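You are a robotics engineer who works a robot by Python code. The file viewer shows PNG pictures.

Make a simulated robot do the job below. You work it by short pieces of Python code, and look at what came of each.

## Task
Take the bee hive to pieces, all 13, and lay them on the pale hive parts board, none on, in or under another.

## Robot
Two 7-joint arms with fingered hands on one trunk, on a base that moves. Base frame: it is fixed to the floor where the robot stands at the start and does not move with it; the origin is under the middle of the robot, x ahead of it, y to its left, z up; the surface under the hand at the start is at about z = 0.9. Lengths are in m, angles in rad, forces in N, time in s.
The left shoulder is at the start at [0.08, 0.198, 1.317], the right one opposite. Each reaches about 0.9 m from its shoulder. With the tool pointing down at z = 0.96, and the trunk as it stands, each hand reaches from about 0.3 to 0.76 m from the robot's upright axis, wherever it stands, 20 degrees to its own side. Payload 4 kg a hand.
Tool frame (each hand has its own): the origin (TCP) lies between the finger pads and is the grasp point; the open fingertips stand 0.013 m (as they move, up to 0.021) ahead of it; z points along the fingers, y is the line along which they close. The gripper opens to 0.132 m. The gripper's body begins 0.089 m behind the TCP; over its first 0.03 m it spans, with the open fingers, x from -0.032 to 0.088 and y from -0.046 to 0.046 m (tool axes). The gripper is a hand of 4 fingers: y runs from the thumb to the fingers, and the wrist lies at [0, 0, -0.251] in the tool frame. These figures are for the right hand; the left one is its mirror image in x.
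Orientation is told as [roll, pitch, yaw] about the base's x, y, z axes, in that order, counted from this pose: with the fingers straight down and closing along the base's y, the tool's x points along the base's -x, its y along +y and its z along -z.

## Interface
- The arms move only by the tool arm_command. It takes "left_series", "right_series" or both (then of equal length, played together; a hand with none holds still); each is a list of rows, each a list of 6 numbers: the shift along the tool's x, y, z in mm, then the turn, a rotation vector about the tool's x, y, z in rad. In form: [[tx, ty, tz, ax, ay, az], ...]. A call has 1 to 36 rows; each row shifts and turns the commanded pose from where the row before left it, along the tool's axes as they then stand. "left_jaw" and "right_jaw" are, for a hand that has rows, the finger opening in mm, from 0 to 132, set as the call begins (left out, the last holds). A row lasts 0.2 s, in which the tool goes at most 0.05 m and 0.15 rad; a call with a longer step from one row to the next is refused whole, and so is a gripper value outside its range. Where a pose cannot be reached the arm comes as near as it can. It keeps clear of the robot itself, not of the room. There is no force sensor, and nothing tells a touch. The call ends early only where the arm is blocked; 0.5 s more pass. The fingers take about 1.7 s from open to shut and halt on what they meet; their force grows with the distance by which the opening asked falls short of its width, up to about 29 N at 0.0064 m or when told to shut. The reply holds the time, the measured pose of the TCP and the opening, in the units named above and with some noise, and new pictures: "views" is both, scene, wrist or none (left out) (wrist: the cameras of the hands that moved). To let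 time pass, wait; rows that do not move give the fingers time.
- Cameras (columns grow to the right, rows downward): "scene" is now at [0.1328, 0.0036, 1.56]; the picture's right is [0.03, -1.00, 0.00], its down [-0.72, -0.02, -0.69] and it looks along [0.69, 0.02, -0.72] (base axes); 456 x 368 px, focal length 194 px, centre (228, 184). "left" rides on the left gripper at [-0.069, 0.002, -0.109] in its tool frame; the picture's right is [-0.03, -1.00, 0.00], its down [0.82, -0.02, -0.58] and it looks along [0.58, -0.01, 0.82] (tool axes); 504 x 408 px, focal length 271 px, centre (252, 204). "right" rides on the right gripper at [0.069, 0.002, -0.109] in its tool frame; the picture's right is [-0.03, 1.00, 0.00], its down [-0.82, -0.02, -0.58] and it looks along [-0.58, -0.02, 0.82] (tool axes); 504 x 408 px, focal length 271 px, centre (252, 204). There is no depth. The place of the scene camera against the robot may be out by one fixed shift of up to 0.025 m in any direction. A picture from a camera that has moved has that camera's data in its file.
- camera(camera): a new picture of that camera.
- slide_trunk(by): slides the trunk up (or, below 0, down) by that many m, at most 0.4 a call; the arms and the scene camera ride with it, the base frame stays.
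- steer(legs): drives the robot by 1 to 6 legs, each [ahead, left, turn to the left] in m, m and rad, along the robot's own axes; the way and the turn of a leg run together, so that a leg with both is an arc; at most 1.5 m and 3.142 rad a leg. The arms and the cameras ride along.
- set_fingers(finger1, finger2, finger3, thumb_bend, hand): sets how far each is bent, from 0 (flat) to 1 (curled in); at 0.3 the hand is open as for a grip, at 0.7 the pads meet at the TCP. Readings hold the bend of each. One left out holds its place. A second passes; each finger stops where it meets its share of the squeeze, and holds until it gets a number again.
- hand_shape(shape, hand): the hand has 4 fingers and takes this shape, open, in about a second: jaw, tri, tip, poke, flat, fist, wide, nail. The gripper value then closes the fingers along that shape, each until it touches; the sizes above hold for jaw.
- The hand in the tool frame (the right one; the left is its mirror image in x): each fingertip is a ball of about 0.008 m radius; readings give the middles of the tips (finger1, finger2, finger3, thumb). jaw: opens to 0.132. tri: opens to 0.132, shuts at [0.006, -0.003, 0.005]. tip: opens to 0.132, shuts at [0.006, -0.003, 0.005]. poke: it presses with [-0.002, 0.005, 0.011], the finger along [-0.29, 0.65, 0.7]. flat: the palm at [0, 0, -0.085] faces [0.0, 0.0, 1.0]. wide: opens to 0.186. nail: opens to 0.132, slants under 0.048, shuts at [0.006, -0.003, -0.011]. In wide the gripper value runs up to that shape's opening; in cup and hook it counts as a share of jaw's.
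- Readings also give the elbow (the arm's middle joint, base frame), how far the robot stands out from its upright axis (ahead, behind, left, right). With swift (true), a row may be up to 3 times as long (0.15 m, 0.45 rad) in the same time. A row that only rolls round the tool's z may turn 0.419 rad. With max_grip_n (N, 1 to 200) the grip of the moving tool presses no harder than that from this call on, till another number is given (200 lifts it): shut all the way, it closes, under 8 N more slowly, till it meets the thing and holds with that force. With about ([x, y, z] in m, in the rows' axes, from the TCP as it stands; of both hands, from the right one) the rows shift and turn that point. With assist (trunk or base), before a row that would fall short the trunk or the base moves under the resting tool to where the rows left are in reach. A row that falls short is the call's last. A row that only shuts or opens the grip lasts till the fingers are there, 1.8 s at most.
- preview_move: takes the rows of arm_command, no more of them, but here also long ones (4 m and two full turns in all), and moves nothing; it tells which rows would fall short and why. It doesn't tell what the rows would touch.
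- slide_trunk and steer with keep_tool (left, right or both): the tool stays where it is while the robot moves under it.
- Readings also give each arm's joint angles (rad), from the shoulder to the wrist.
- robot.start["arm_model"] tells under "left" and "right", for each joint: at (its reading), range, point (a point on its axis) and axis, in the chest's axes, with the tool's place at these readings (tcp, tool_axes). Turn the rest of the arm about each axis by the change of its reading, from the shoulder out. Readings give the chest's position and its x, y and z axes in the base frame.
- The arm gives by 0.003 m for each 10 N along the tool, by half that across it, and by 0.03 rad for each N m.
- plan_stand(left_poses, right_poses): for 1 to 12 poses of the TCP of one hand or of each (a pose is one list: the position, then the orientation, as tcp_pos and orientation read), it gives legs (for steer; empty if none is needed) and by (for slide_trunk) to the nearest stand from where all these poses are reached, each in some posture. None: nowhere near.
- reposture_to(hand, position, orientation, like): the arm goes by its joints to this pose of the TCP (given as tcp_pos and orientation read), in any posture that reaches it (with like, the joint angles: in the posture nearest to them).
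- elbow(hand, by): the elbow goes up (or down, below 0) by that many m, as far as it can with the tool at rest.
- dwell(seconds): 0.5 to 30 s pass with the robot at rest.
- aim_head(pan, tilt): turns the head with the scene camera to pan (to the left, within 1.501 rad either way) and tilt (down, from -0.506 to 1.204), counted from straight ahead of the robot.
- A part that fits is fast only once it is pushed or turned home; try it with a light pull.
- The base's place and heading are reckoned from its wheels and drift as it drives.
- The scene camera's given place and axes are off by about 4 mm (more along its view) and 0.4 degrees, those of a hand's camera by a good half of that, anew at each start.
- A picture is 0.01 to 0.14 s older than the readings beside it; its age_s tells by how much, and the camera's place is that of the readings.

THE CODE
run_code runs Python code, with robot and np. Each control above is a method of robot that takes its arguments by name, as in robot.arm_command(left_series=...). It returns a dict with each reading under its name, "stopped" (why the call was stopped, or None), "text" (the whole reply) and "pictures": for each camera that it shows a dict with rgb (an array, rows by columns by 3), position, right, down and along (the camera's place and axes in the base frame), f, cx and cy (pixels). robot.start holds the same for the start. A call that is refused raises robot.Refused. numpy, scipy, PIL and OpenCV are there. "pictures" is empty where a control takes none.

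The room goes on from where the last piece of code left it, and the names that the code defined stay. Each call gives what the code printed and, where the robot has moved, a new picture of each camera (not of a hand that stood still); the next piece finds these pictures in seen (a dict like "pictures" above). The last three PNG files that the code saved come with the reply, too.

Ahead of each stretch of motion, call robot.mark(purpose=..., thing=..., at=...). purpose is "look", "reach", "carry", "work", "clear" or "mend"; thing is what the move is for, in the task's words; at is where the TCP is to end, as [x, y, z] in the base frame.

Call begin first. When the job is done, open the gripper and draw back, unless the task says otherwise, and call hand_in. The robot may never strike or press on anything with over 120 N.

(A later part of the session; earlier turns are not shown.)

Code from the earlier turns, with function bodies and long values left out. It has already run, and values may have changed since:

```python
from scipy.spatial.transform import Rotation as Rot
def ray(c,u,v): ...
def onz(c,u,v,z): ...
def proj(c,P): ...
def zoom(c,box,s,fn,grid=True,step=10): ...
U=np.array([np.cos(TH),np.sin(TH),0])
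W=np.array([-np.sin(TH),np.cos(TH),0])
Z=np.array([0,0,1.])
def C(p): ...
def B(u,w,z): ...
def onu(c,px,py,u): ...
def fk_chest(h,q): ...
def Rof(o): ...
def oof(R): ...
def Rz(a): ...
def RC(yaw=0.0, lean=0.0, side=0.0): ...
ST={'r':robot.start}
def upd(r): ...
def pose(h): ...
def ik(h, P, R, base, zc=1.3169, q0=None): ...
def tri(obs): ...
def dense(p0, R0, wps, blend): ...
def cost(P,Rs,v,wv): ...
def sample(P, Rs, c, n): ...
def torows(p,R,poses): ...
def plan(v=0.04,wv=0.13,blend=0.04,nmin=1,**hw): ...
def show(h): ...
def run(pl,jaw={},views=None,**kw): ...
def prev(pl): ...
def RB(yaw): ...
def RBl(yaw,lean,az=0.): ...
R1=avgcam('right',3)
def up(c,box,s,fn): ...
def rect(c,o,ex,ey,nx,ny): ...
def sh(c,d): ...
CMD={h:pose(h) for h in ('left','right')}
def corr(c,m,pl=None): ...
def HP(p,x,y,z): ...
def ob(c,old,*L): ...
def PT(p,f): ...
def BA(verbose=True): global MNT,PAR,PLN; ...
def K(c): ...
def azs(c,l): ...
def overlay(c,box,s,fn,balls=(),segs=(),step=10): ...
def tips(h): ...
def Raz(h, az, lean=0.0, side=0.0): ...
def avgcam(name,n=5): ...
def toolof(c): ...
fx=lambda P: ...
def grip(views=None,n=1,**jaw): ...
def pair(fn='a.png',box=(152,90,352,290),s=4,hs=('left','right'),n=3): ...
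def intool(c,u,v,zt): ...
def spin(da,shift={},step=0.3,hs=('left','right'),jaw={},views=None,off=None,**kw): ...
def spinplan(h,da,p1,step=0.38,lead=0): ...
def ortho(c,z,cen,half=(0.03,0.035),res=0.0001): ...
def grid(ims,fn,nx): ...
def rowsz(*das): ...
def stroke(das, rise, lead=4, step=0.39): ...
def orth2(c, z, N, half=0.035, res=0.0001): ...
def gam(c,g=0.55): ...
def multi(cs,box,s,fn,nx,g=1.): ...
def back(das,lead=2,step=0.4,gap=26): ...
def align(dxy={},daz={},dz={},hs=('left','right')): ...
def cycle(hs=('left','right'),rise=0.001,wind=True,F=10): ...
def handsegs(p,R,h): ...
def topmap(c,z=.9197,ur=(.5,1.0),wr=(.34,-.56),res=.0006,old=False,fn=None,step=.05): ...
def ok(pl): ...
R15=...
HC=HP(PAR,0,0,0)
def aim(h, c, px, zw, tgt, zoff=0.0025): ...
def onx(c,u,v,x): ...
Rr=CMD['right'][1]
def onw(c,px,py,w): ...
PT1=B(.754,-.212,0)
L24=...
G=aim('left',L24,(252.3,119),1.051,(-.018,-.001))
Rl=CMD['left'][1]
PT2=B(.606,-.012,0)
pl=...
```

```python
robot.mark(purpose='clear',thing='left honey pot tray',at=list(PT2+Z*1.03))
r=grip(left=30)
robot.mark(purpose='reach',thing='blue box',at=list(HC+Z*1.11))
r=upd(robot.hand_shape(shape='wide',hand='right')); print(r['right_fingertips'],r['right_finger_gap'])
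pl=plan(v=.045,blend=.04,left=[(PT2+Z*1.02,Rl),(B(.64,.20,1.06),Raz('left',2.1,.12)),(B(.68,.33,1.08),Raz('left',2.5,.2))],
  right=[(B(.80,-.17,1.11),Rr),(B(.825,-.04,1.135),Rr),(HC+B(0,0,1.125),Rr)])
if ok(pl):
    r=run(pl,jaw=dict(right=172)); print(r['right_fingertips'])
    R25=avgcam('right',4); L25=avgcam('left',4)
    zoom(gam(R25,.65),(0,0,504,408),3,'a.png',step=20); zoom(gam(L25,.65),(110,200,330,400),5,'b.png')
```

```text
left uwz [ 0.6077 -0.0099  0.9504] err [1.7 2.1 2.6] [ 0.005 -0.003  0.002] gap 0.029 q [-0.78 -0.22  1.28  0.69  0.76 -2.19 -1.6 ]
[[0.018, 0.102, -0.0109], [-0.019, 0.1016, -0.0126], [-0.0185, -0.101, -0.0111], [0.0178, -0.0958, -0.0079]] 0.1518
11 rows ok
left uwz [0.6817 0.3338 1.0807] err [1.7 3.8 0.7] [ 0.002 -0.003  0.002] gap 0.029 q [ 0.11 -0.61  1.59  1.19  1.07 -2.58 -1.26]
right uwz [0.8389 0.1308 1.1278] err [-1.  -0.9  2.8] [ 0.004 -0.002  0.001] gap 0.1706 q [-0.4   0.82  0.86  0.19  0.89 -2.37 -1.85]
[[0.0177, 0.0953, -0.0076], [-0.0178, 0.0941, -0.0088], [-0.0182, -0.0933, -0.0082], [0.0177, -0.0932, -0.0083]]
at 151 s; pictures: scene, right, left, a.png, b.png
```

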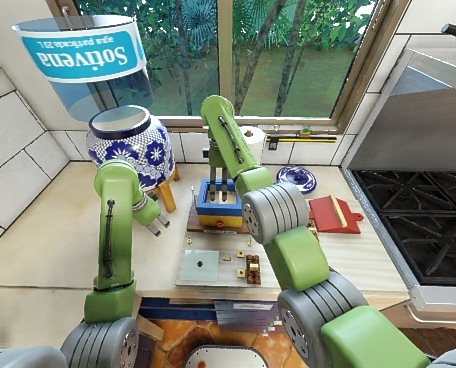

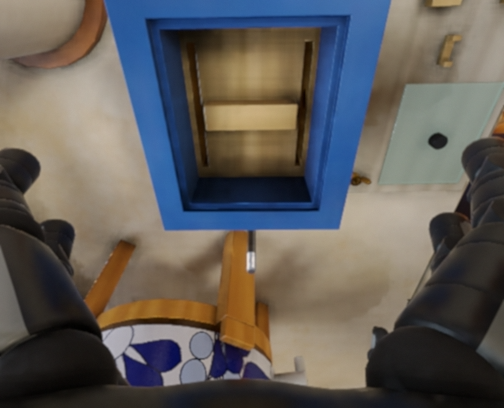

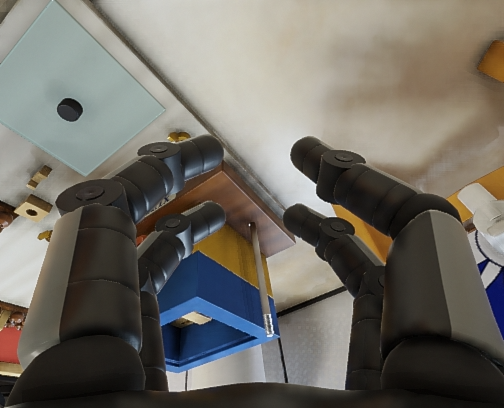

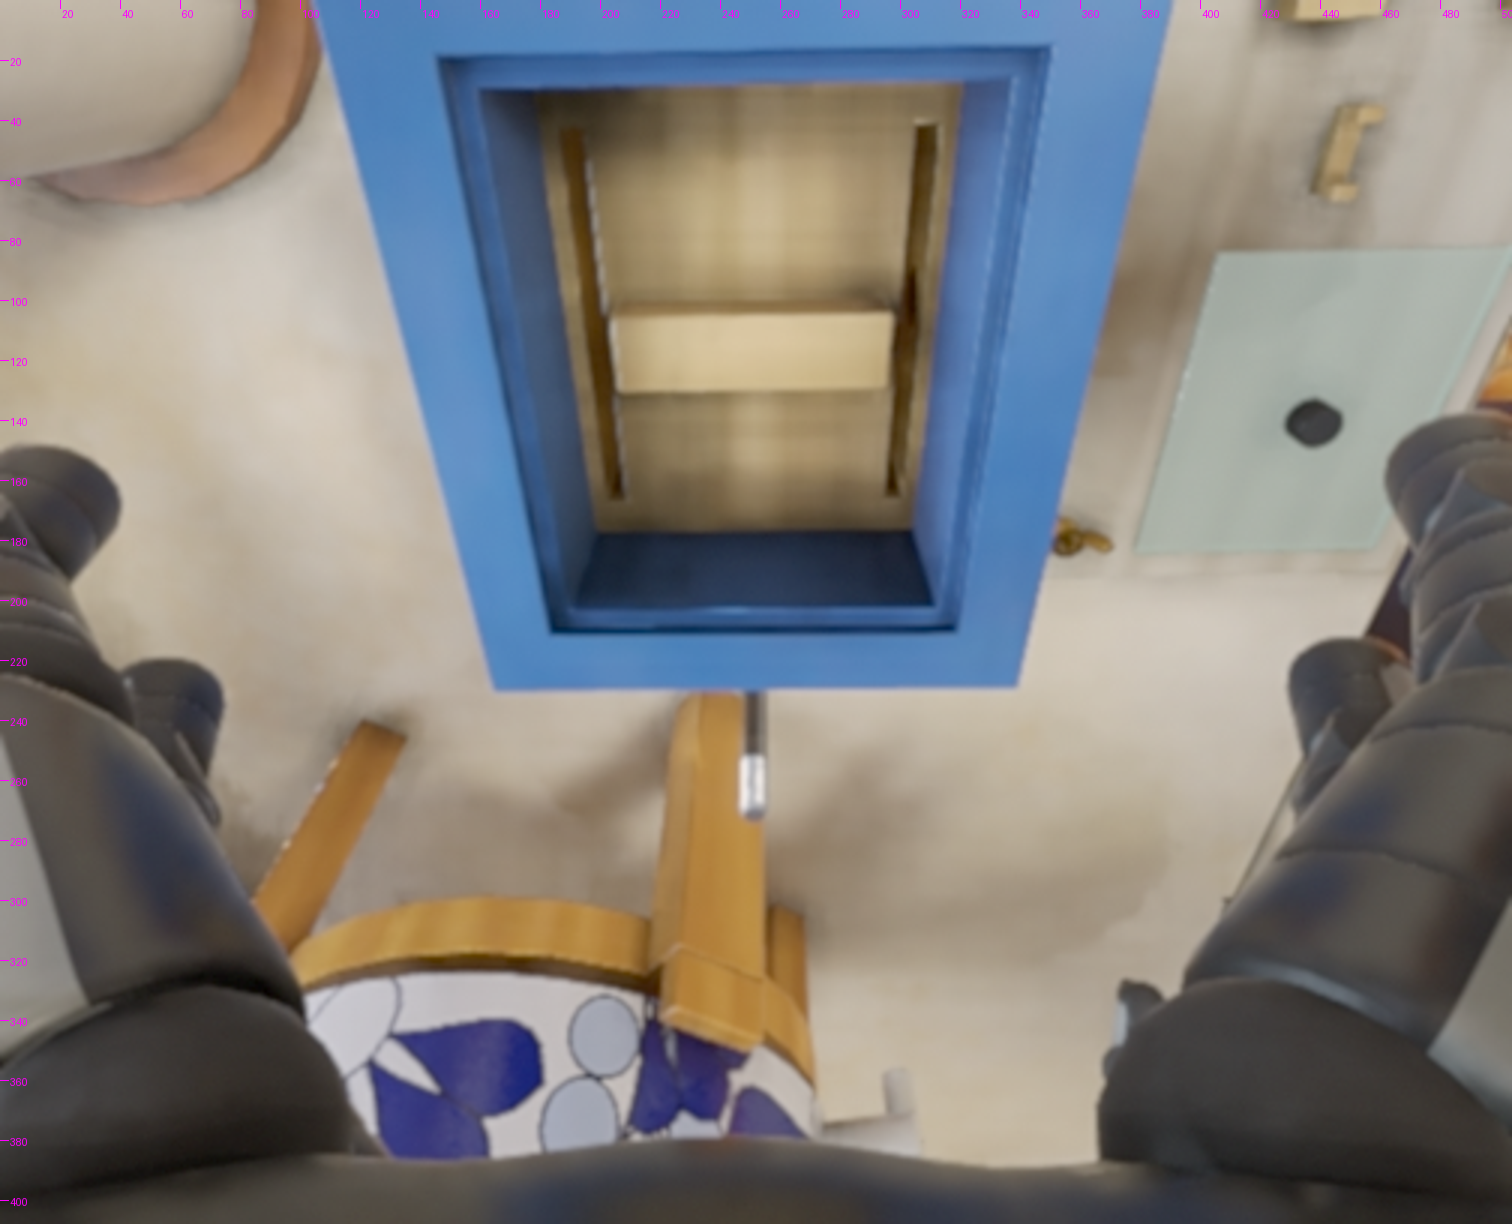

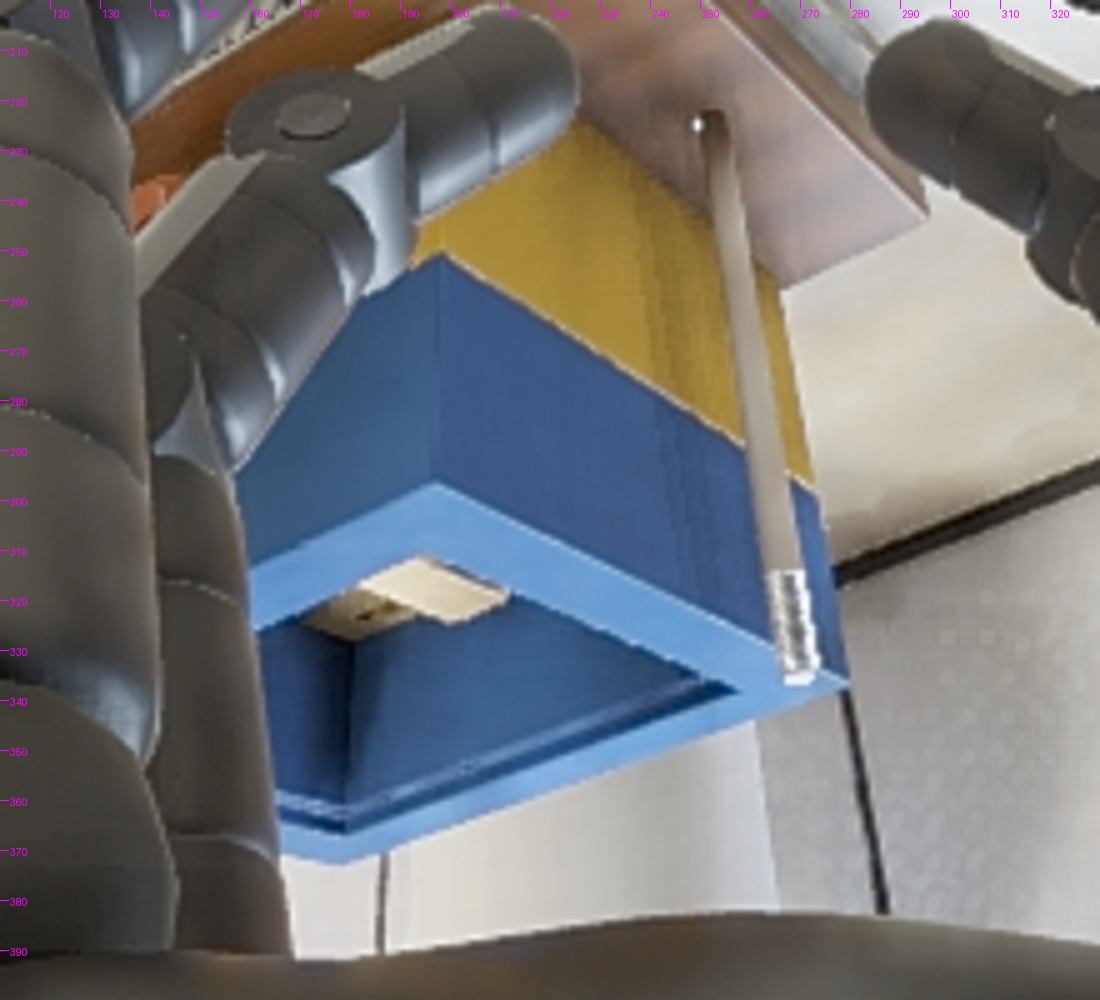

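```python
print('172',[onx(R25,*p,.018) for p in ((40,168),(24,193),(33,215),(45,240),(75,280),(98,325))],[onx(R25,*p,.018) for p in ((462,158),(473,185),(467,200),(472,228),(430,275),(396,322))])
R1['name']='right'
print('132',[onx(R1,*p,.018) for p in ((102,155),(90,180),(91,192),(79,215),(82,245),(100,300))],[onx(R1,*p,.018) for p in ((396,147),(409,172),(406,185),(417,215),(400,250),(380,300))])
cs=np.array([intool(R25,*p,1.1278-1.062) for p in ((146,19),(350,15),(183,210.5),(319,210))]); print((cs*1000).round(1),cs.mean(0))
cs2=np.array([intool(R25,*p,1.1278-1.062) for p in ((164.5,229.5),(339,228.7))]); print((cs2*1000).round(1))
print([C(onz(K(R25),*p,1.028)).round(4) for p in ((203.5,105),(297.5,103.7),(205.5,131),(296,129.7))])
print([C(onz(K(L25),*p,1.028)).round(4) for p in ((202,324.5),(212,318.5))])
```

```text
172 [array([ 18. , -86. , -10.6]), array([ 18. , -79.1, -30. ]), array([ 18. , -66.9, -43.2]), array([ 18. , -55.6, -55. ]), array([ 18. , -39.6, -69.1]), array([ 18. , -28.8, -80.4])] [array([ 18. ,  84.2, -12.1]), array([ 18. ,  75.3, -32.3]), array([ 18. ,  67.8, -40.9]), array([ 18. ,  60.8, -54. ]), array([ 18. ,  41.4, -69.6]), array([ 18. ,  29.1, -80.7])]
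132 [array([ 18. , -65.3,   0.5]), array([ 18. , -59.6, -21.9]), array([ 18. , -54.9, -30.5]), array([ 18. , -52.1, -43.8]), array([ 18. , -44.1, -57.3]), array([ 18. , -31.1, -74.6])] [array([18. , 63.7,  0.1]), array([ 18. ,  58.8, -22.3]), array([ 18. ,  53.6, -31.2]), array([ 18. ,  49.2, -47.8]), array([ 18. ,  38.2, -61.6]), array([ 18. ,  27.9, -75.8])]
[[ 66.7 -54.3  65.8]
 [ 65.   54.8  65.8]
 [-61.1 -57.1  65.8]
 [-63.9  52.5  65.8]] [ 0.0016695  -0.00101754  0.0658    ]
[[-80.6 -76.4  65.8]
 [-84.1  71.6  65.8]]
[array([0.8752, 0.1188, 1.028 ]), array([0.8046, 0.1204, 1.028 ]), array([0.8765, 0.1389, 1.028 ]), array([0.8046, 0.1404, 1.028 ])]
[array([0.8757, 0.123 , 1.028 ]), array([0.8721, 0.1437, 1.028 ])]
at 151 s; pictures: none, as the robot has not moved
```

```python
p,R=CMD['right']; G=p+R@np.array([.0015,0,0]); G[2]=0; Rr=R@Rot.from_rotvec([0,0,.014]).as_matrix()
robot.mark(purpose='reach',thing='blue box',at=list(G+Z*1.044))
r=run(plan(v=lambda P:np.where(P[:,2]<1.07,.016,.03),right=[(G+Z*1.044,Rr)]))
r=grip(right=120,max_grip_n=200); print(r['right_fingertips'])
Ra=avgcam('right',3)
robot.mark(purpose='carry',thing='blue box',at=list(G+Z*1.07))
r=run({'right':[(G+Z*(1.044+d),Rr) for d in (0,.002,.006,.012,.02,.028)]}); print(r['right_fingertips'])
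Rb=avgcam('right',3); Lb=avgcam('left',3)
multi([Ra,Rb],(0,0,504,408),2,'a.png',2,g=.65); zoom(gam(Lb,.65),(110,200,330,400),5,'b.png')
```

```text
right uwz [0.8394 0.1294 1.0445] err [-0.5 -0.8  0.5] [ 0.    -0.001 -0.001] gap 0.1706 q [-0.4   0.72  0.74  0.3   0.77 -2.19 -1.95]
right uwz [0.8393 0.1298 1.0491] err [-0.6 -0.4  5.1] [ 0.004 -0.002  0.   ] gap 0.1493 q [-0.4   0.72  0.74  0.3   0.77 -2.19 -1.95]
[[0.0178, 0.0794, 0.0016], [-0.018, 0.0805, 0.0012], [-0.017, -0.0804, 0.0003], [0.0187, -0.0816, 0.001]]
right uwz [0.838  0.1275 1.0744] err [-1.9 -2.7  2.4] [ 0.    -0.001  0.001] gap 0.1465 q [-0.4   0.74  0.8   0.27  0.81 -2.26 -1.91]
[[0.0178, 0.0794, 0.0016], [-0.018, 0.0805, 0.0012], [-0.017, -0.0804, 0.0003], [0.0187, -0.0816, 0.001]]
at 156 s; pictures: scene, right, b.png
```

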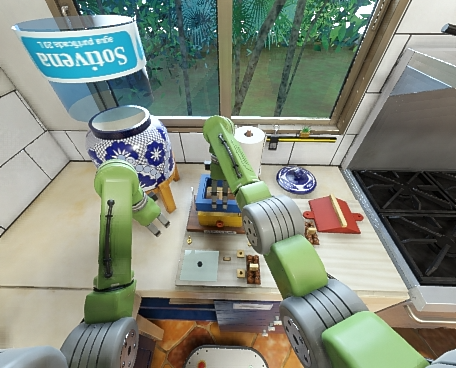

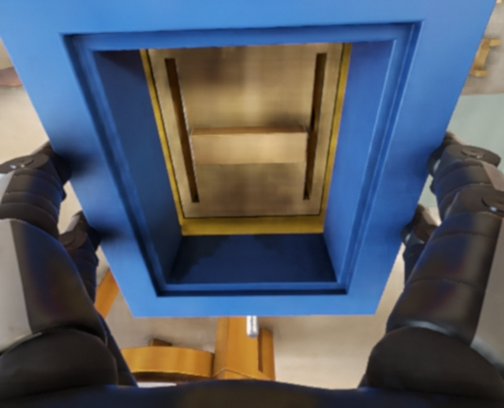

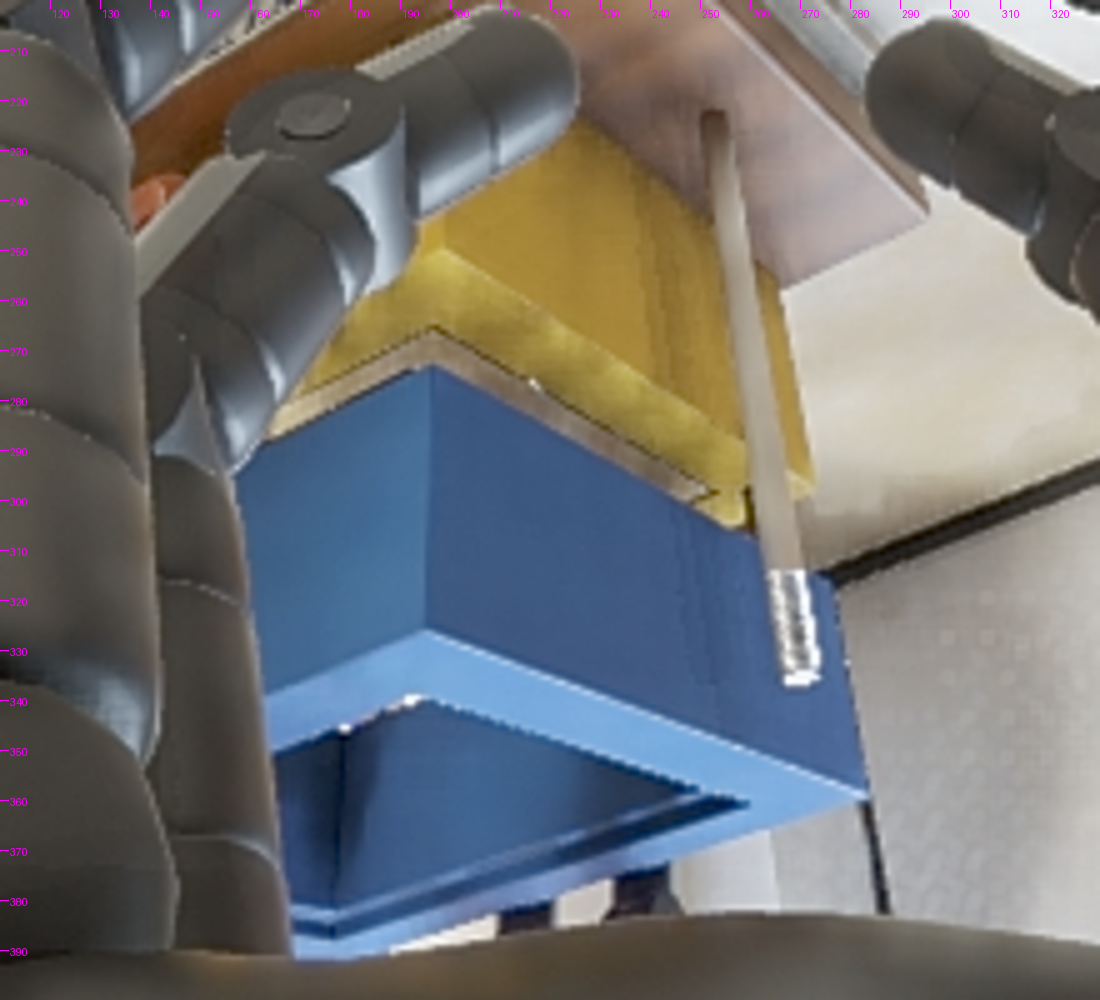

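```python
a=onu(K(Lb),196,273,.7665); b=onu(K(Lb),195.5,326,.7665); print(a,b,onu(K(Lb),198.5,250.3,.7665))
cs=np.array([intool(Rb,*p,-.0135) for p in ((62,34),(423,22),(157,296),(348,294))]); print((cs*1000).round(1),cs.mean(0))
lift=a[2]-onu(K(Lb),198.5,250.3,.7665)[2]; print('lift',lift)
zpl=CMD['right'][0][2]-lift-(1.0115-.917); print(zpl)
PB=B(.849,-.106,0)
robot.mark(purpose='carry',thing='blue box',at=list(PB+Z*zpl))
pl=plan(v=lambda P:np.where(P[:,2]<zpl+.025,.012,.033),blend=[.025,.03],right=[(G+Z*1.142,Rr),(PB+Z*1.14,Rr),(PB+Z*(zpl+.0005),Rr)])
if ok(pl) and abs(lift-.026)<.006:
    r=run(pl); print(r['right_fingertips'])
    S26=avgcam('scene',5); L26=avgcam('left',4)
    zoom(S26,(175,160,335,300),7,'a.png'); zoom(gam(L26,.65),(110,200,330,400),5,'b.png')
```

```text
[0.7665     0.21572308 1.03741692] [0.7665    0.2168917 1.0865748] [0.7665     0.21824089 1.0127999 ]
[[ 64.  -54.9 -13.5]
 [ 63.6  53.4 -13.5]
 [-63.5 -55.7 -13.5]
 [-64.7  53.2 -13.5]] [-0.00016578 -0.00098552 -0.0135    ]
lift 0.02461702150120515
0.9528829784987949
17 rows ok
right uwz [ 0.8473 -0.1071  0.9549] err [-1.7 -1.1  1.5] [ 0.002 -0.001  0.001] gap 0.1463 q [ 0.01  0.47  0.7   0.53  0.72 -2.1  -2.42]
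[[0.0178, 0.0794, 0.0016], [-0.018, 0.0805, 0.0012], [-0.017, -0.0804, 0.0003], [0.0176, -0.0798, 0.0011]]
at 160 s; pictures: scene, right, a.png, b.png
```

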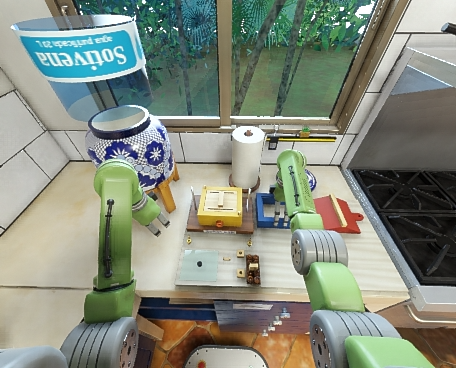

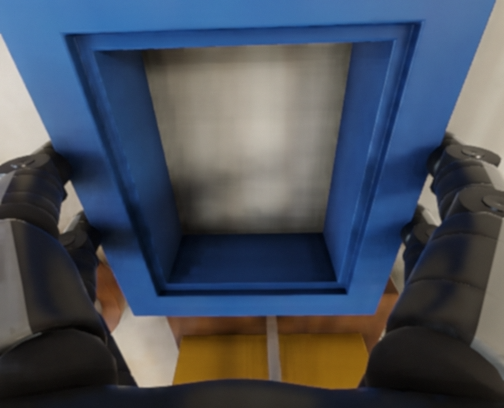

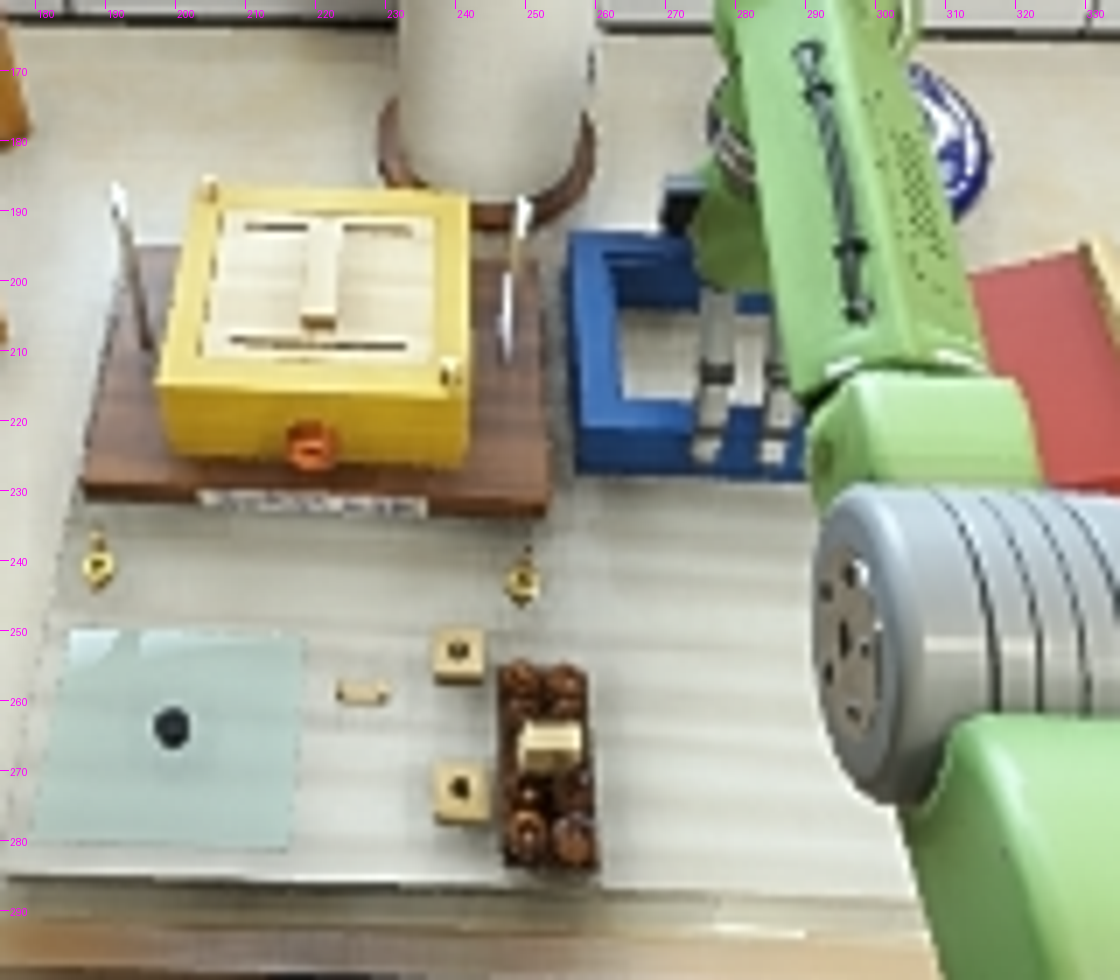

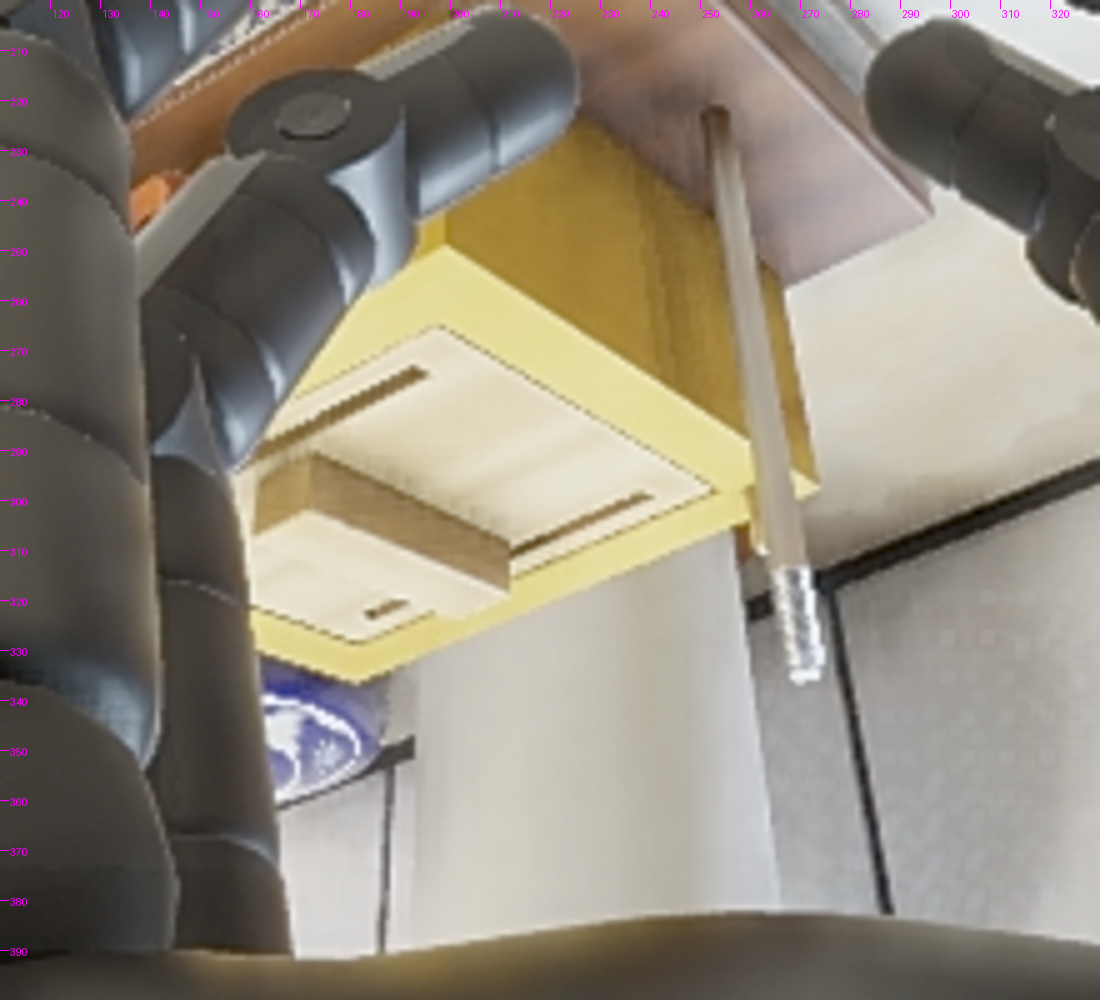

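```python
r=run({'right':[(PB+Z*(zpl-.0012),Rr)]})
robot.mark(purpose='clear',thing='blue box',at=list(PB+Z*1.01))
r=run({'right':[CMD['right']]*2+[(PB+Z*z,Rr) for z in (.96,.98,1.005)]},jaw=dict(right=170))
robot.mark(purpose='reach',thing='divider',at=list(HC+Z*1.07))
pl=plan(v=.04,blend=.035,right=[(B(.835,-.085,1.12),Raz('right',4.3,.02)),(B(.825,.075,1.13),Raz('right',3.5,.03)),(HC+B(.001,0,1.075),Raz('right',np.pi-.02))])
if ok(pl):
    r=run(pl,jaw=dict(right=40)); print(r['right_fingertips'])
    R27=avgcam('right',4)
    zoom(gam(R27,1.),(60,0,440,260),4,'a.png')
```

```text
right uwz [ 0.8479 -0.1071  0.9543] err [-1.1 -1.1  2.6] [ 0.    -0.001  0.001] gap 0.1463 q [ 0.01  0.47  0.7   0.53  0.71 -2.09 -2.42]
right uwz [ 0.8462 -0.1074  1.0083] err [-2.8 -1.4  3.3] [ 0.    -0.003  0.001] gap 0.1718 q [ 0.01  0.46  0.85  0.49  0.81 -2.26 -2.32]
14 rows ok
right uwz [0.8405 0.1301 1.0758] err [-0.4 -1.5  0.8] [ 0.002 -0.002  0.005] gap 0.0397 q [-0.4   0.77  0.82  0.19  0.8  -2.24 -0.36]
[[0.0184, 0.0275, 0.0052], [-0.0174, 0.0289, 0.005], [-0.018, -0.028, 0.0047], [0.0176, -0.0284, 0.0048]]
at 167 s; pictures: scene, right, a.png
```

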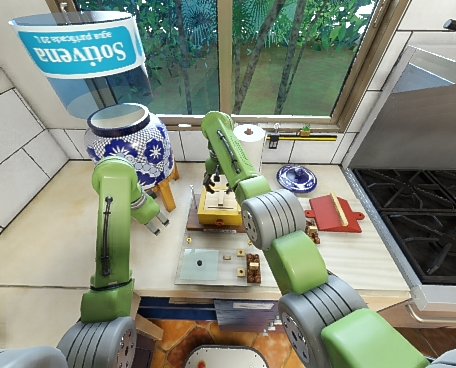

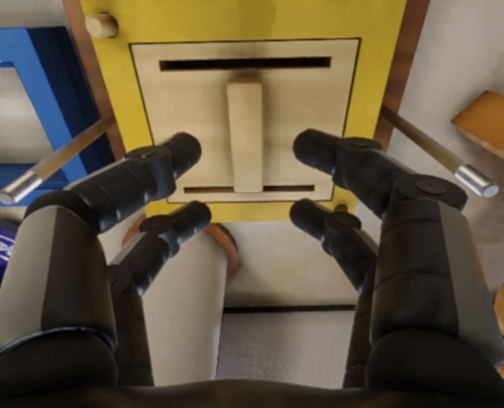

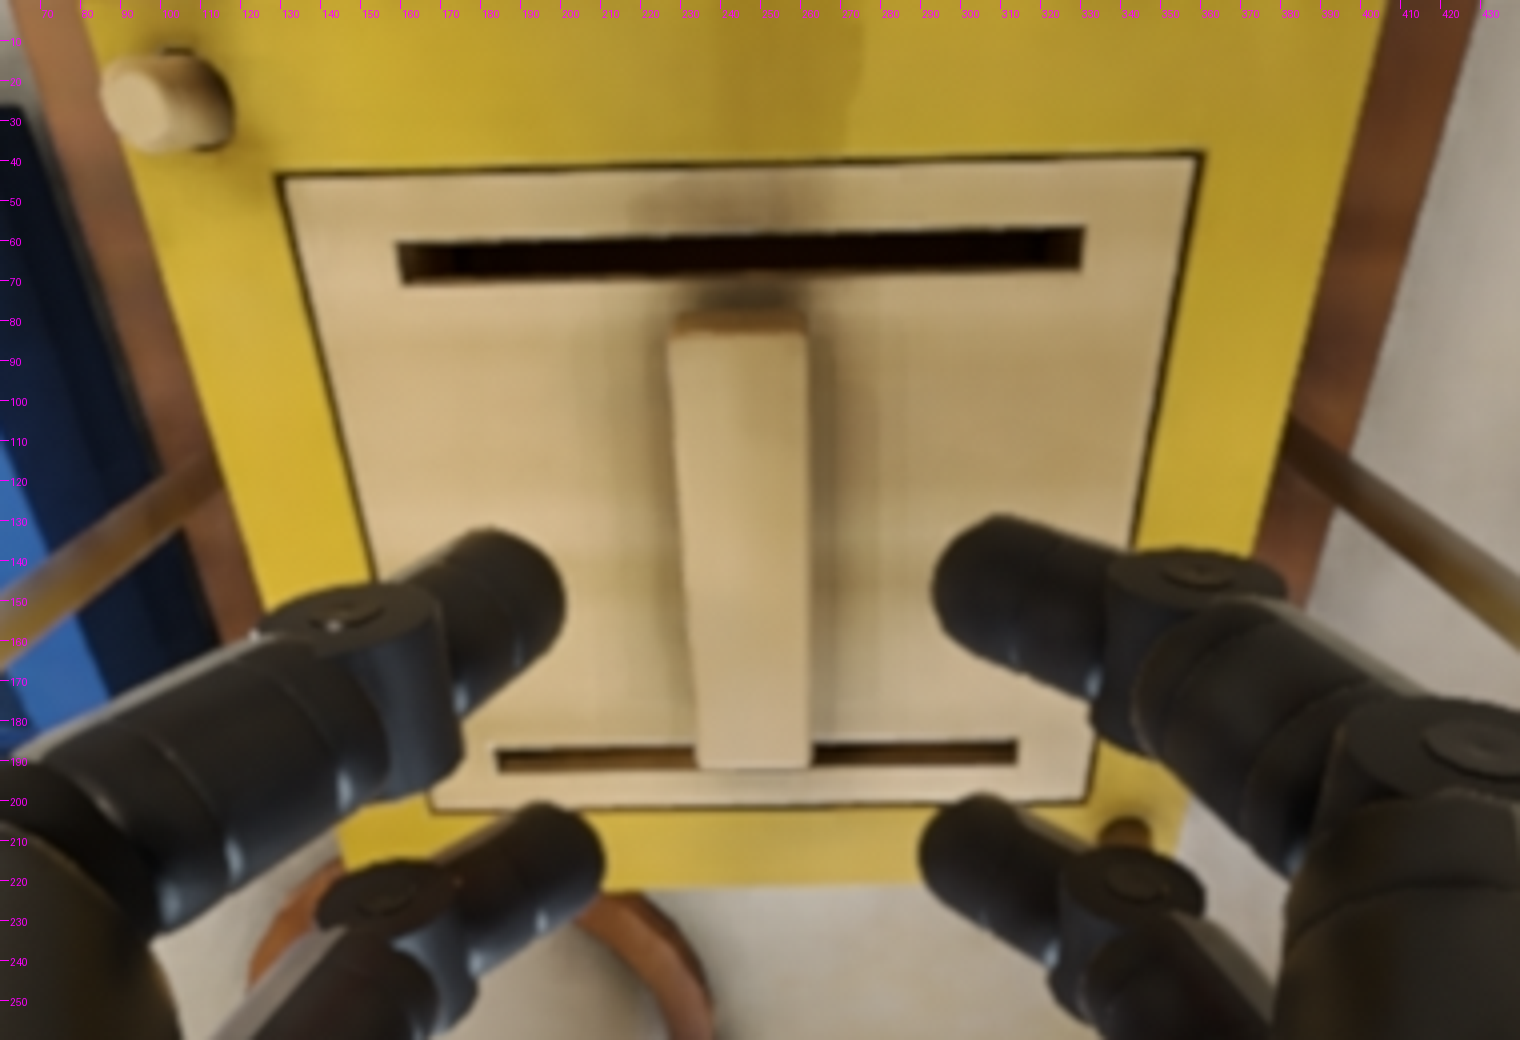

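```python
cs=np.array([intool(R27,*p,1.0765-1.0115) for p in ((131,43.5),(360,39),(168,202.5),(331,200))]); print((cs*1000).round(1),cs.mean(0))
cs=np.array([intool(R27,*p,1.0765-1.028) for p in ((227.5,84.5),(262,83.5),(234.5,192),(263,191.5))]); print((cs*1000).round(1),cs.mean(0))
print('dowel',C(onz(K(R27),106.5,24.5,1.0115)),[C(onz(K(R27),93.5,26.5,z)).round(4) for z in (1.02,1.023,1.026)],np.linalg.norm(onz(K(R27),104,12,1.0115)-onz(K(R27),110,38,1.0115)),C(onz(K(R27),341,210,1.0115)))
p,R=CMD['right']; G=p+R@np.array([cs.mean(0)[0],cs.mean(0)[1]+.001,0]); G[2]=0; Rr=R
robot.mark(purpose='reach',thing='divider',at=list(G+Z*1.024))
r=run(plan(v=.018,blend=.01,right=[(G+Z*1.05,Rr),(G+Z*1.0238,Rr)]))
r=grip(right=0,max_grip_n=20); print(r['right_fingertips'])
robot.mark(purpose='carry',thing='divider',at=list(G+Z*1.07))
r=run({'right':[(G+Z*(1.0238+d),Rr) for d in (0,.003,.009,.018,.03,.042,.05)]}); print(r['right_fingertips'])
Rb=avgcam('right',3); Lb=avgcam('left',3)
zoom(gam(Lb,.8),(110,200,330,400),5,'b.png')
```

```text
[[ 55.7 -65.3  65. ]
 [ 53.8  62.   65. ]
 [-52.3 -67.3  65. ]
 [-53.8  60.6  65. ]] [ 0.00084498 -0.00249199  0.065     ]
[[ 36.  -11.6  48.5]
 [ 35.9   7.2  48.5]
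 [-33.7 -12.6  48.5]
 [-33.9   7.1  48.5]] [ 0.00107313 -0.00247995  0.0485    ]
dowel [0.77432122 0.05707987 1.0115    ] [array([0.7748, 0.0539, 1.02  ]), array([0.7747, 0.0554, 1.023 ]), array([0.7747, 0.0568, 1.026 ])] 0.011754823129256228 [0.90559394 0.20163266 1.0115    ]
right uwz [0.8395 0.1301 1.026 ] err [-0.3 -0.1  2.2] [ 0.    -0.    -0.002] gap 0.0401 q [-0.4   0.72  0.73  0.28  0.74 -2.13 -0.41]
right uwz [0.8395 0.1301 1.0258] err [-0.3 -0.1  2. ] [-0.     0.002 -0.002] gap 0.0156 q [-0.4   0.72  0.73  0.28  0.74 -2.13 -0.41]
[[0.0178, 0.0146, 0.005], [-0.0183, 0.015, 0.0045], [-0.0177, -0.0141, 0.0051], [0.0177, -0.0153, 0.0059]]
right uwz [0.8378 0.1285 1.0768] err [-2.  -1.8  3. ] [ 0.    -0.    -0.002] gap 0.0157 q [-0.4   0.75  0.81  0.26  0.84 -2.3  -0.31]
[[0.0178, 0.0146, 0.005], [-0.0183, 0.015, 0.0045], [-0.0177, -0.0141, 0.0051], [0.0177, -0.0153, 0.0059]]
at 172 s; pictures: scene, right, b.png
```

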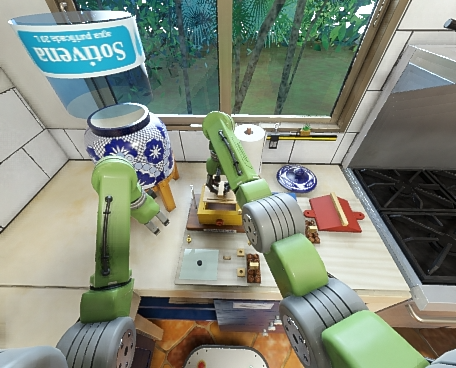

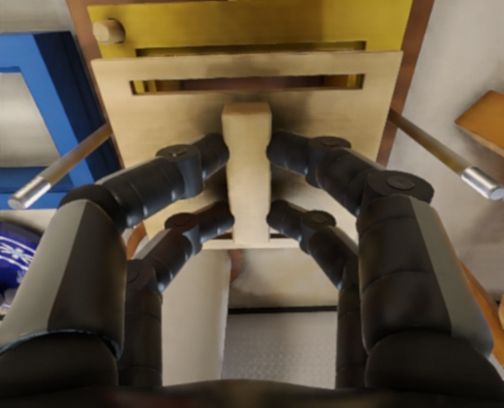

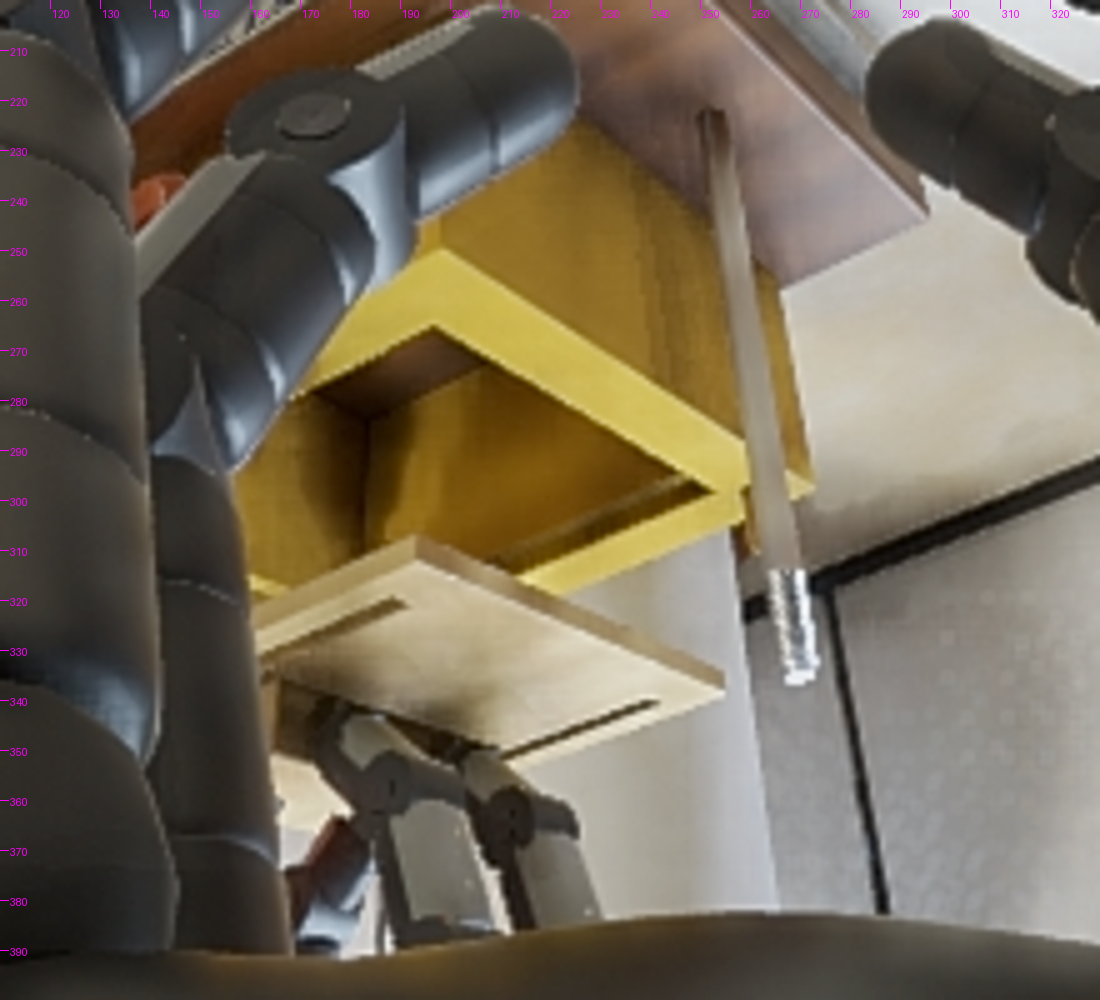

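```python
print('hole',np.linalg.norm(onz(K(R15),323.5,72,.926)-onz(K(R15),353,68,.926)),np.linalg.norm(onz(K(R15),341,55,.926)-onz(K(R15),336,87,.926)))
print('dowel',np.linalg.norm(onz(K(R27),96,13.5,1.024)-onz(K(R27),100,38,1.024)))
PD=B(.615,-.226,0); D1=B(.9056,.2016,0); D2=B(.7745,.057,0)
robot.mark(purpose='carry',thing='divider',at=list(PD+Z*.935))
pl=plan(v=lambda P:np.where(P[:,2]<.96,.012,.04),blend=[.04,.04,.03],
  right=[(B(.72,.11,1.07),Raz('right',np.pi-.02,.04)),(B(.63,-.17,1.02),Raz('right',np.pi-.02,.04)),(PD+Z*.98,Rr),(PD+Z*.9345,Rr)],
  left=[(B(.73,.32,1.11),Raz('left',2.7,.17)),(B(.82,.26,1.135),Raz('left',3.0,.05)),(D1+B(-.018,0,1.115),Raz('left',np.pi)),(D1+B(-.018,0,1.065),Raz('left',np.pi))])
if ok(pl):
    r=run(pl,jaw=dict(left=24))
    L28=avgcam('left',4); S28=avgcam('scene',4)
    zoom(gam(L28,.8),(40,0,400,260),4,'a.png')
```

```text
hole 0.01176815411344616 0.01184077609286871
dowel 0.010400193189546564
16 rows ok
STOPPED: stopped in row 11 (right hand): the arm was blocked (arm near the robot's body); the commanded pose is now the measured one
time_s: 174.4
left_tcp_pos: [0.7739, 0.3878, 1.1315]
left_orientation: [-0.008, 0.035, -3.104]
left_finger_gap: 0.0235
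left_shape: tip
left_bend: [0.63, 0.63, 0.63, 0.63]
left_fingertips: [[-0.0175, 0.0188, 0.0052], [0.0178, 0.0186, 0.0046], [0.0184, -0.0203, 0.0053], [-0.0181, -0.0189, 0.0054]]
left_joint angles: [-0.075, 0.435, 1.321, 0.246, 1.037, -2.578, -0.578]
left_elbow: [0.4683, 0.3579, 1.2915]
right_tcp_pos: [0.6584, -0.0023, 1.0349]
right_orientation: [0.004, -0.046, 0.139]
right_finger_gap: 0.0157
right_shape: wide
right_bend: [0.66, 0.66, 0.66, 0.65]
right_fingertips: [[0.0178, 0.0146, 0.005], [-0.0183, 0.015, 0.0045], [-0.0177, -0.0141, 0.0051], [0.0177, -0.0153, 0.0059]]
right_joint angles: [0.028, -0.686, 1.667, 1.052, 1.091, -2.623, -0.492]
right_elbow: [0.359, -0.0441, 1.1829]
left joints allow a turn about the tool's z of: [2.618, -3.665]
right joints allow a turn about the tool's z of: [3.491, -2.618]
trunk travel left (down, up): [-0.786, 0.054]
robot x, y, heading: [0.1908, 0.1325, 0.159]
stands out: [0.661, 0.275, 0.275, 0.275]
chest position: [0.1969, 0.1313, 1.3769]
chest axes: [[0.987, 0.1606, -0.0019], [-0.1606, 0.987, -0.0008], [0.0018, 0.0011, 1.0]]
head pan, tilt: [0.026, 0.803]
stopped in row 11 (right hand): the arm was blocked (arm near the robot's body); the commanded pose is now the measured one
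right uwz [ 0.6494 -0.1085  1.0349] err [0. 0. 0.] [0. 0. 0.] gap 0.0157 q [ 0.03 -0.69  1.67  1.05  1.09 -2.62 -0.49]
left uwz [0.8263 0.2579 1.1315] err [0. 0. 0.] [0. 0. 0.] gap 0.0235 q [-0.08  0.44  1.32  0.25  1.04 -2.58 -0.58]
at 174 s; pictures: scene, right, left, a.png
```

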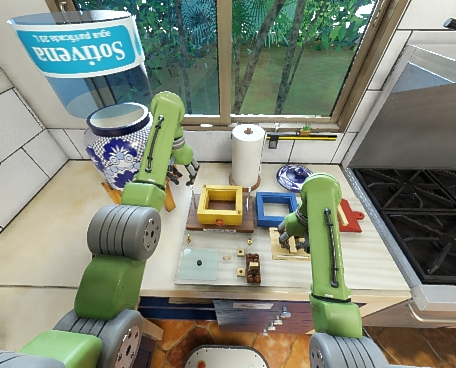

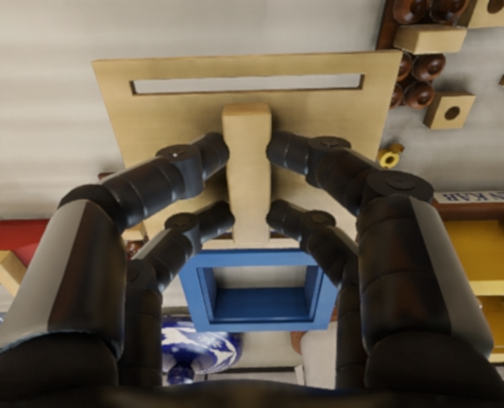

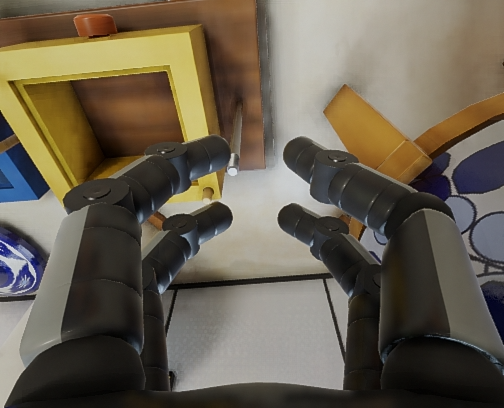

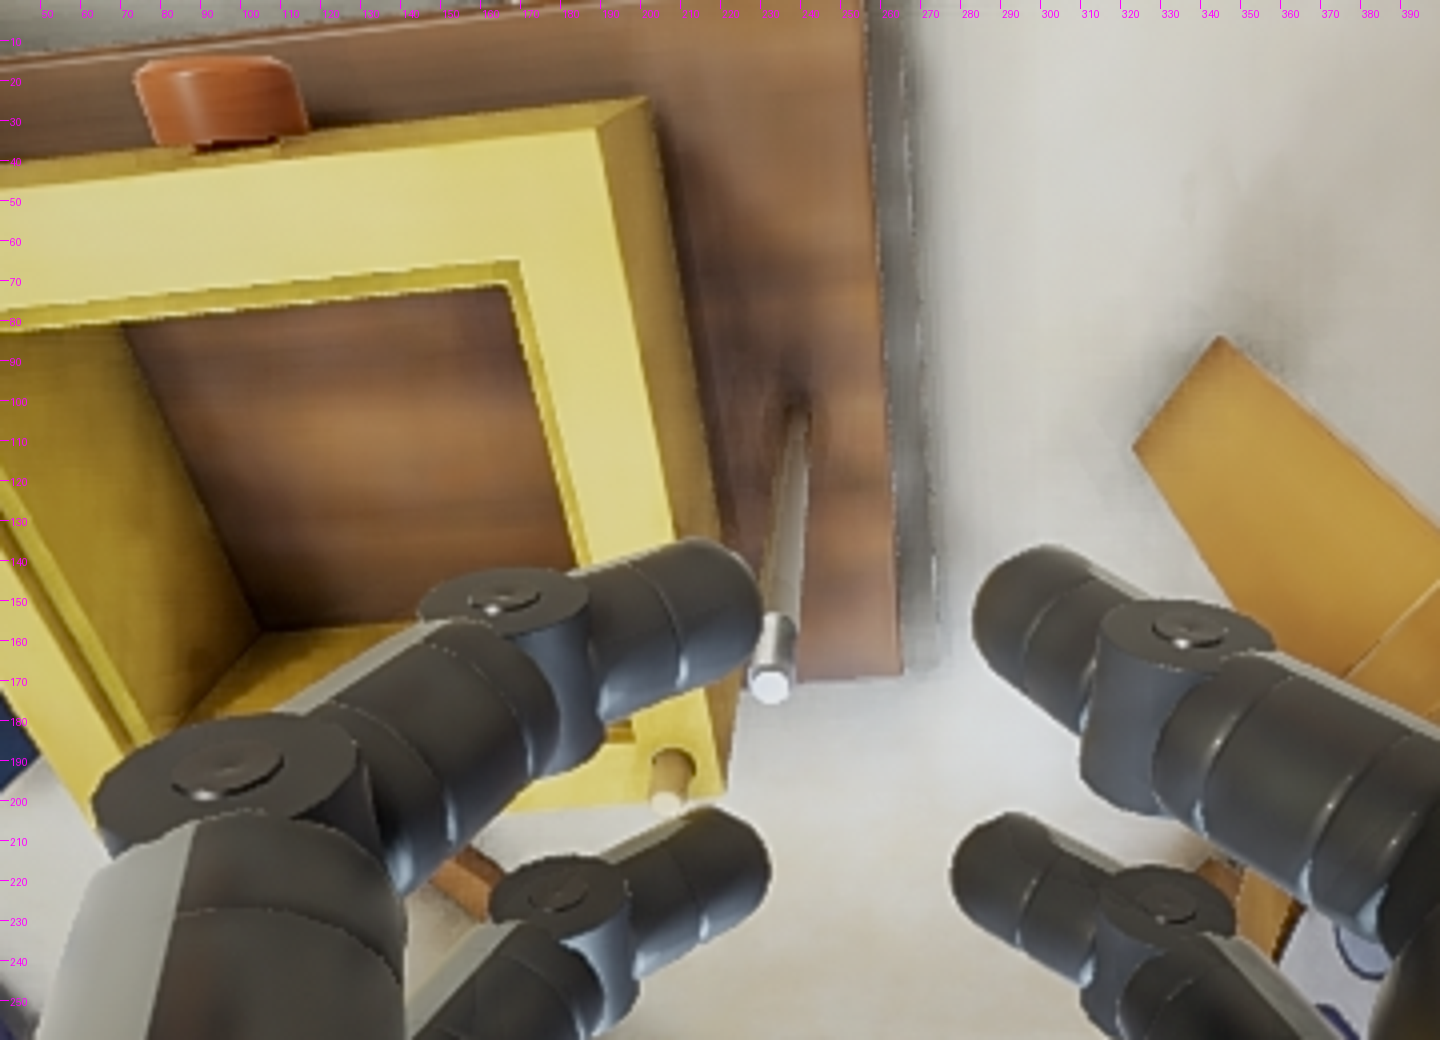

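```python
print('floor',onw(K(L28),105.5,157.5,.0698),onu(K(L28),105.5,157.5,.8896))
PD=B(.622,-.226,0)
def qs(pl,h):
    b=ST['r']['robot x, y, heading']; q=np.array(ST['r'][h+'_joint angles']); o=[]
    for p,R in pl[h]:
        q,e,er=ik(h,p,R,b,zc=ST['r']['chest position'][2],q0=q); o.append(q[1:4].round(2))
    return np.array(o).T
robot.mark(purpose='carry',thing='divider',at=list(PD+Z*.9375))
pl=plan(v=lambda P:np.where(P[:,2]<.96,.012,.035),blend=.03,
  right=[(B(.648,-.20,.985),Rr),(PD+Z*.96,Rr),(PD+Z*.9372,Rr)],
  left=[(D1+B(-.022,0.003,1.12),Raz('left',np.pi)),(D1+B(-.018,0,1.065),Raz('left',np.pi))])
print(qs(pl,'right'))
if ok(pl):
    r=run(pl)
    L29=avgcam('left',4)
    zoom(gam(L29,.8),(140,100,360,260),6,'a.png')
```

```text
floor [0.89066012 0.0698     0.93516335] [0.8896     0.07130368 0.93750831]
[[-0.63 -0.59 -0.54 -0.51 -0.52 -0.53 -0.52 -0.51]
 [ 1.61  1.54  1.47  1.4   1.33  1.28  1.24  1.22]
 [ 1.04  1.04  1.05  1.06  1.13  1.16  1.17  1.17]]
8 rows ok
right uwz [ 0.6235 -0.2245  0.9354] err [ 1.5  1.5 -1.8] [ 0.003 -0.004  0.002] gap 0.0157 q [ 0.36 -0.55  1.25  1.18  0.92 -2.4  -1.  ]
left uwz [0.8876 0.201  1.0663] err [ 0.  -0.6  1.3] [ 0.001 -0.006 -0.   ] gap 0.0235 q [-0.16  0.81  0.71  0.27  0.8  -2.24 -0.61]
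at 177 s; pictures: scene, right, left, a.png
```

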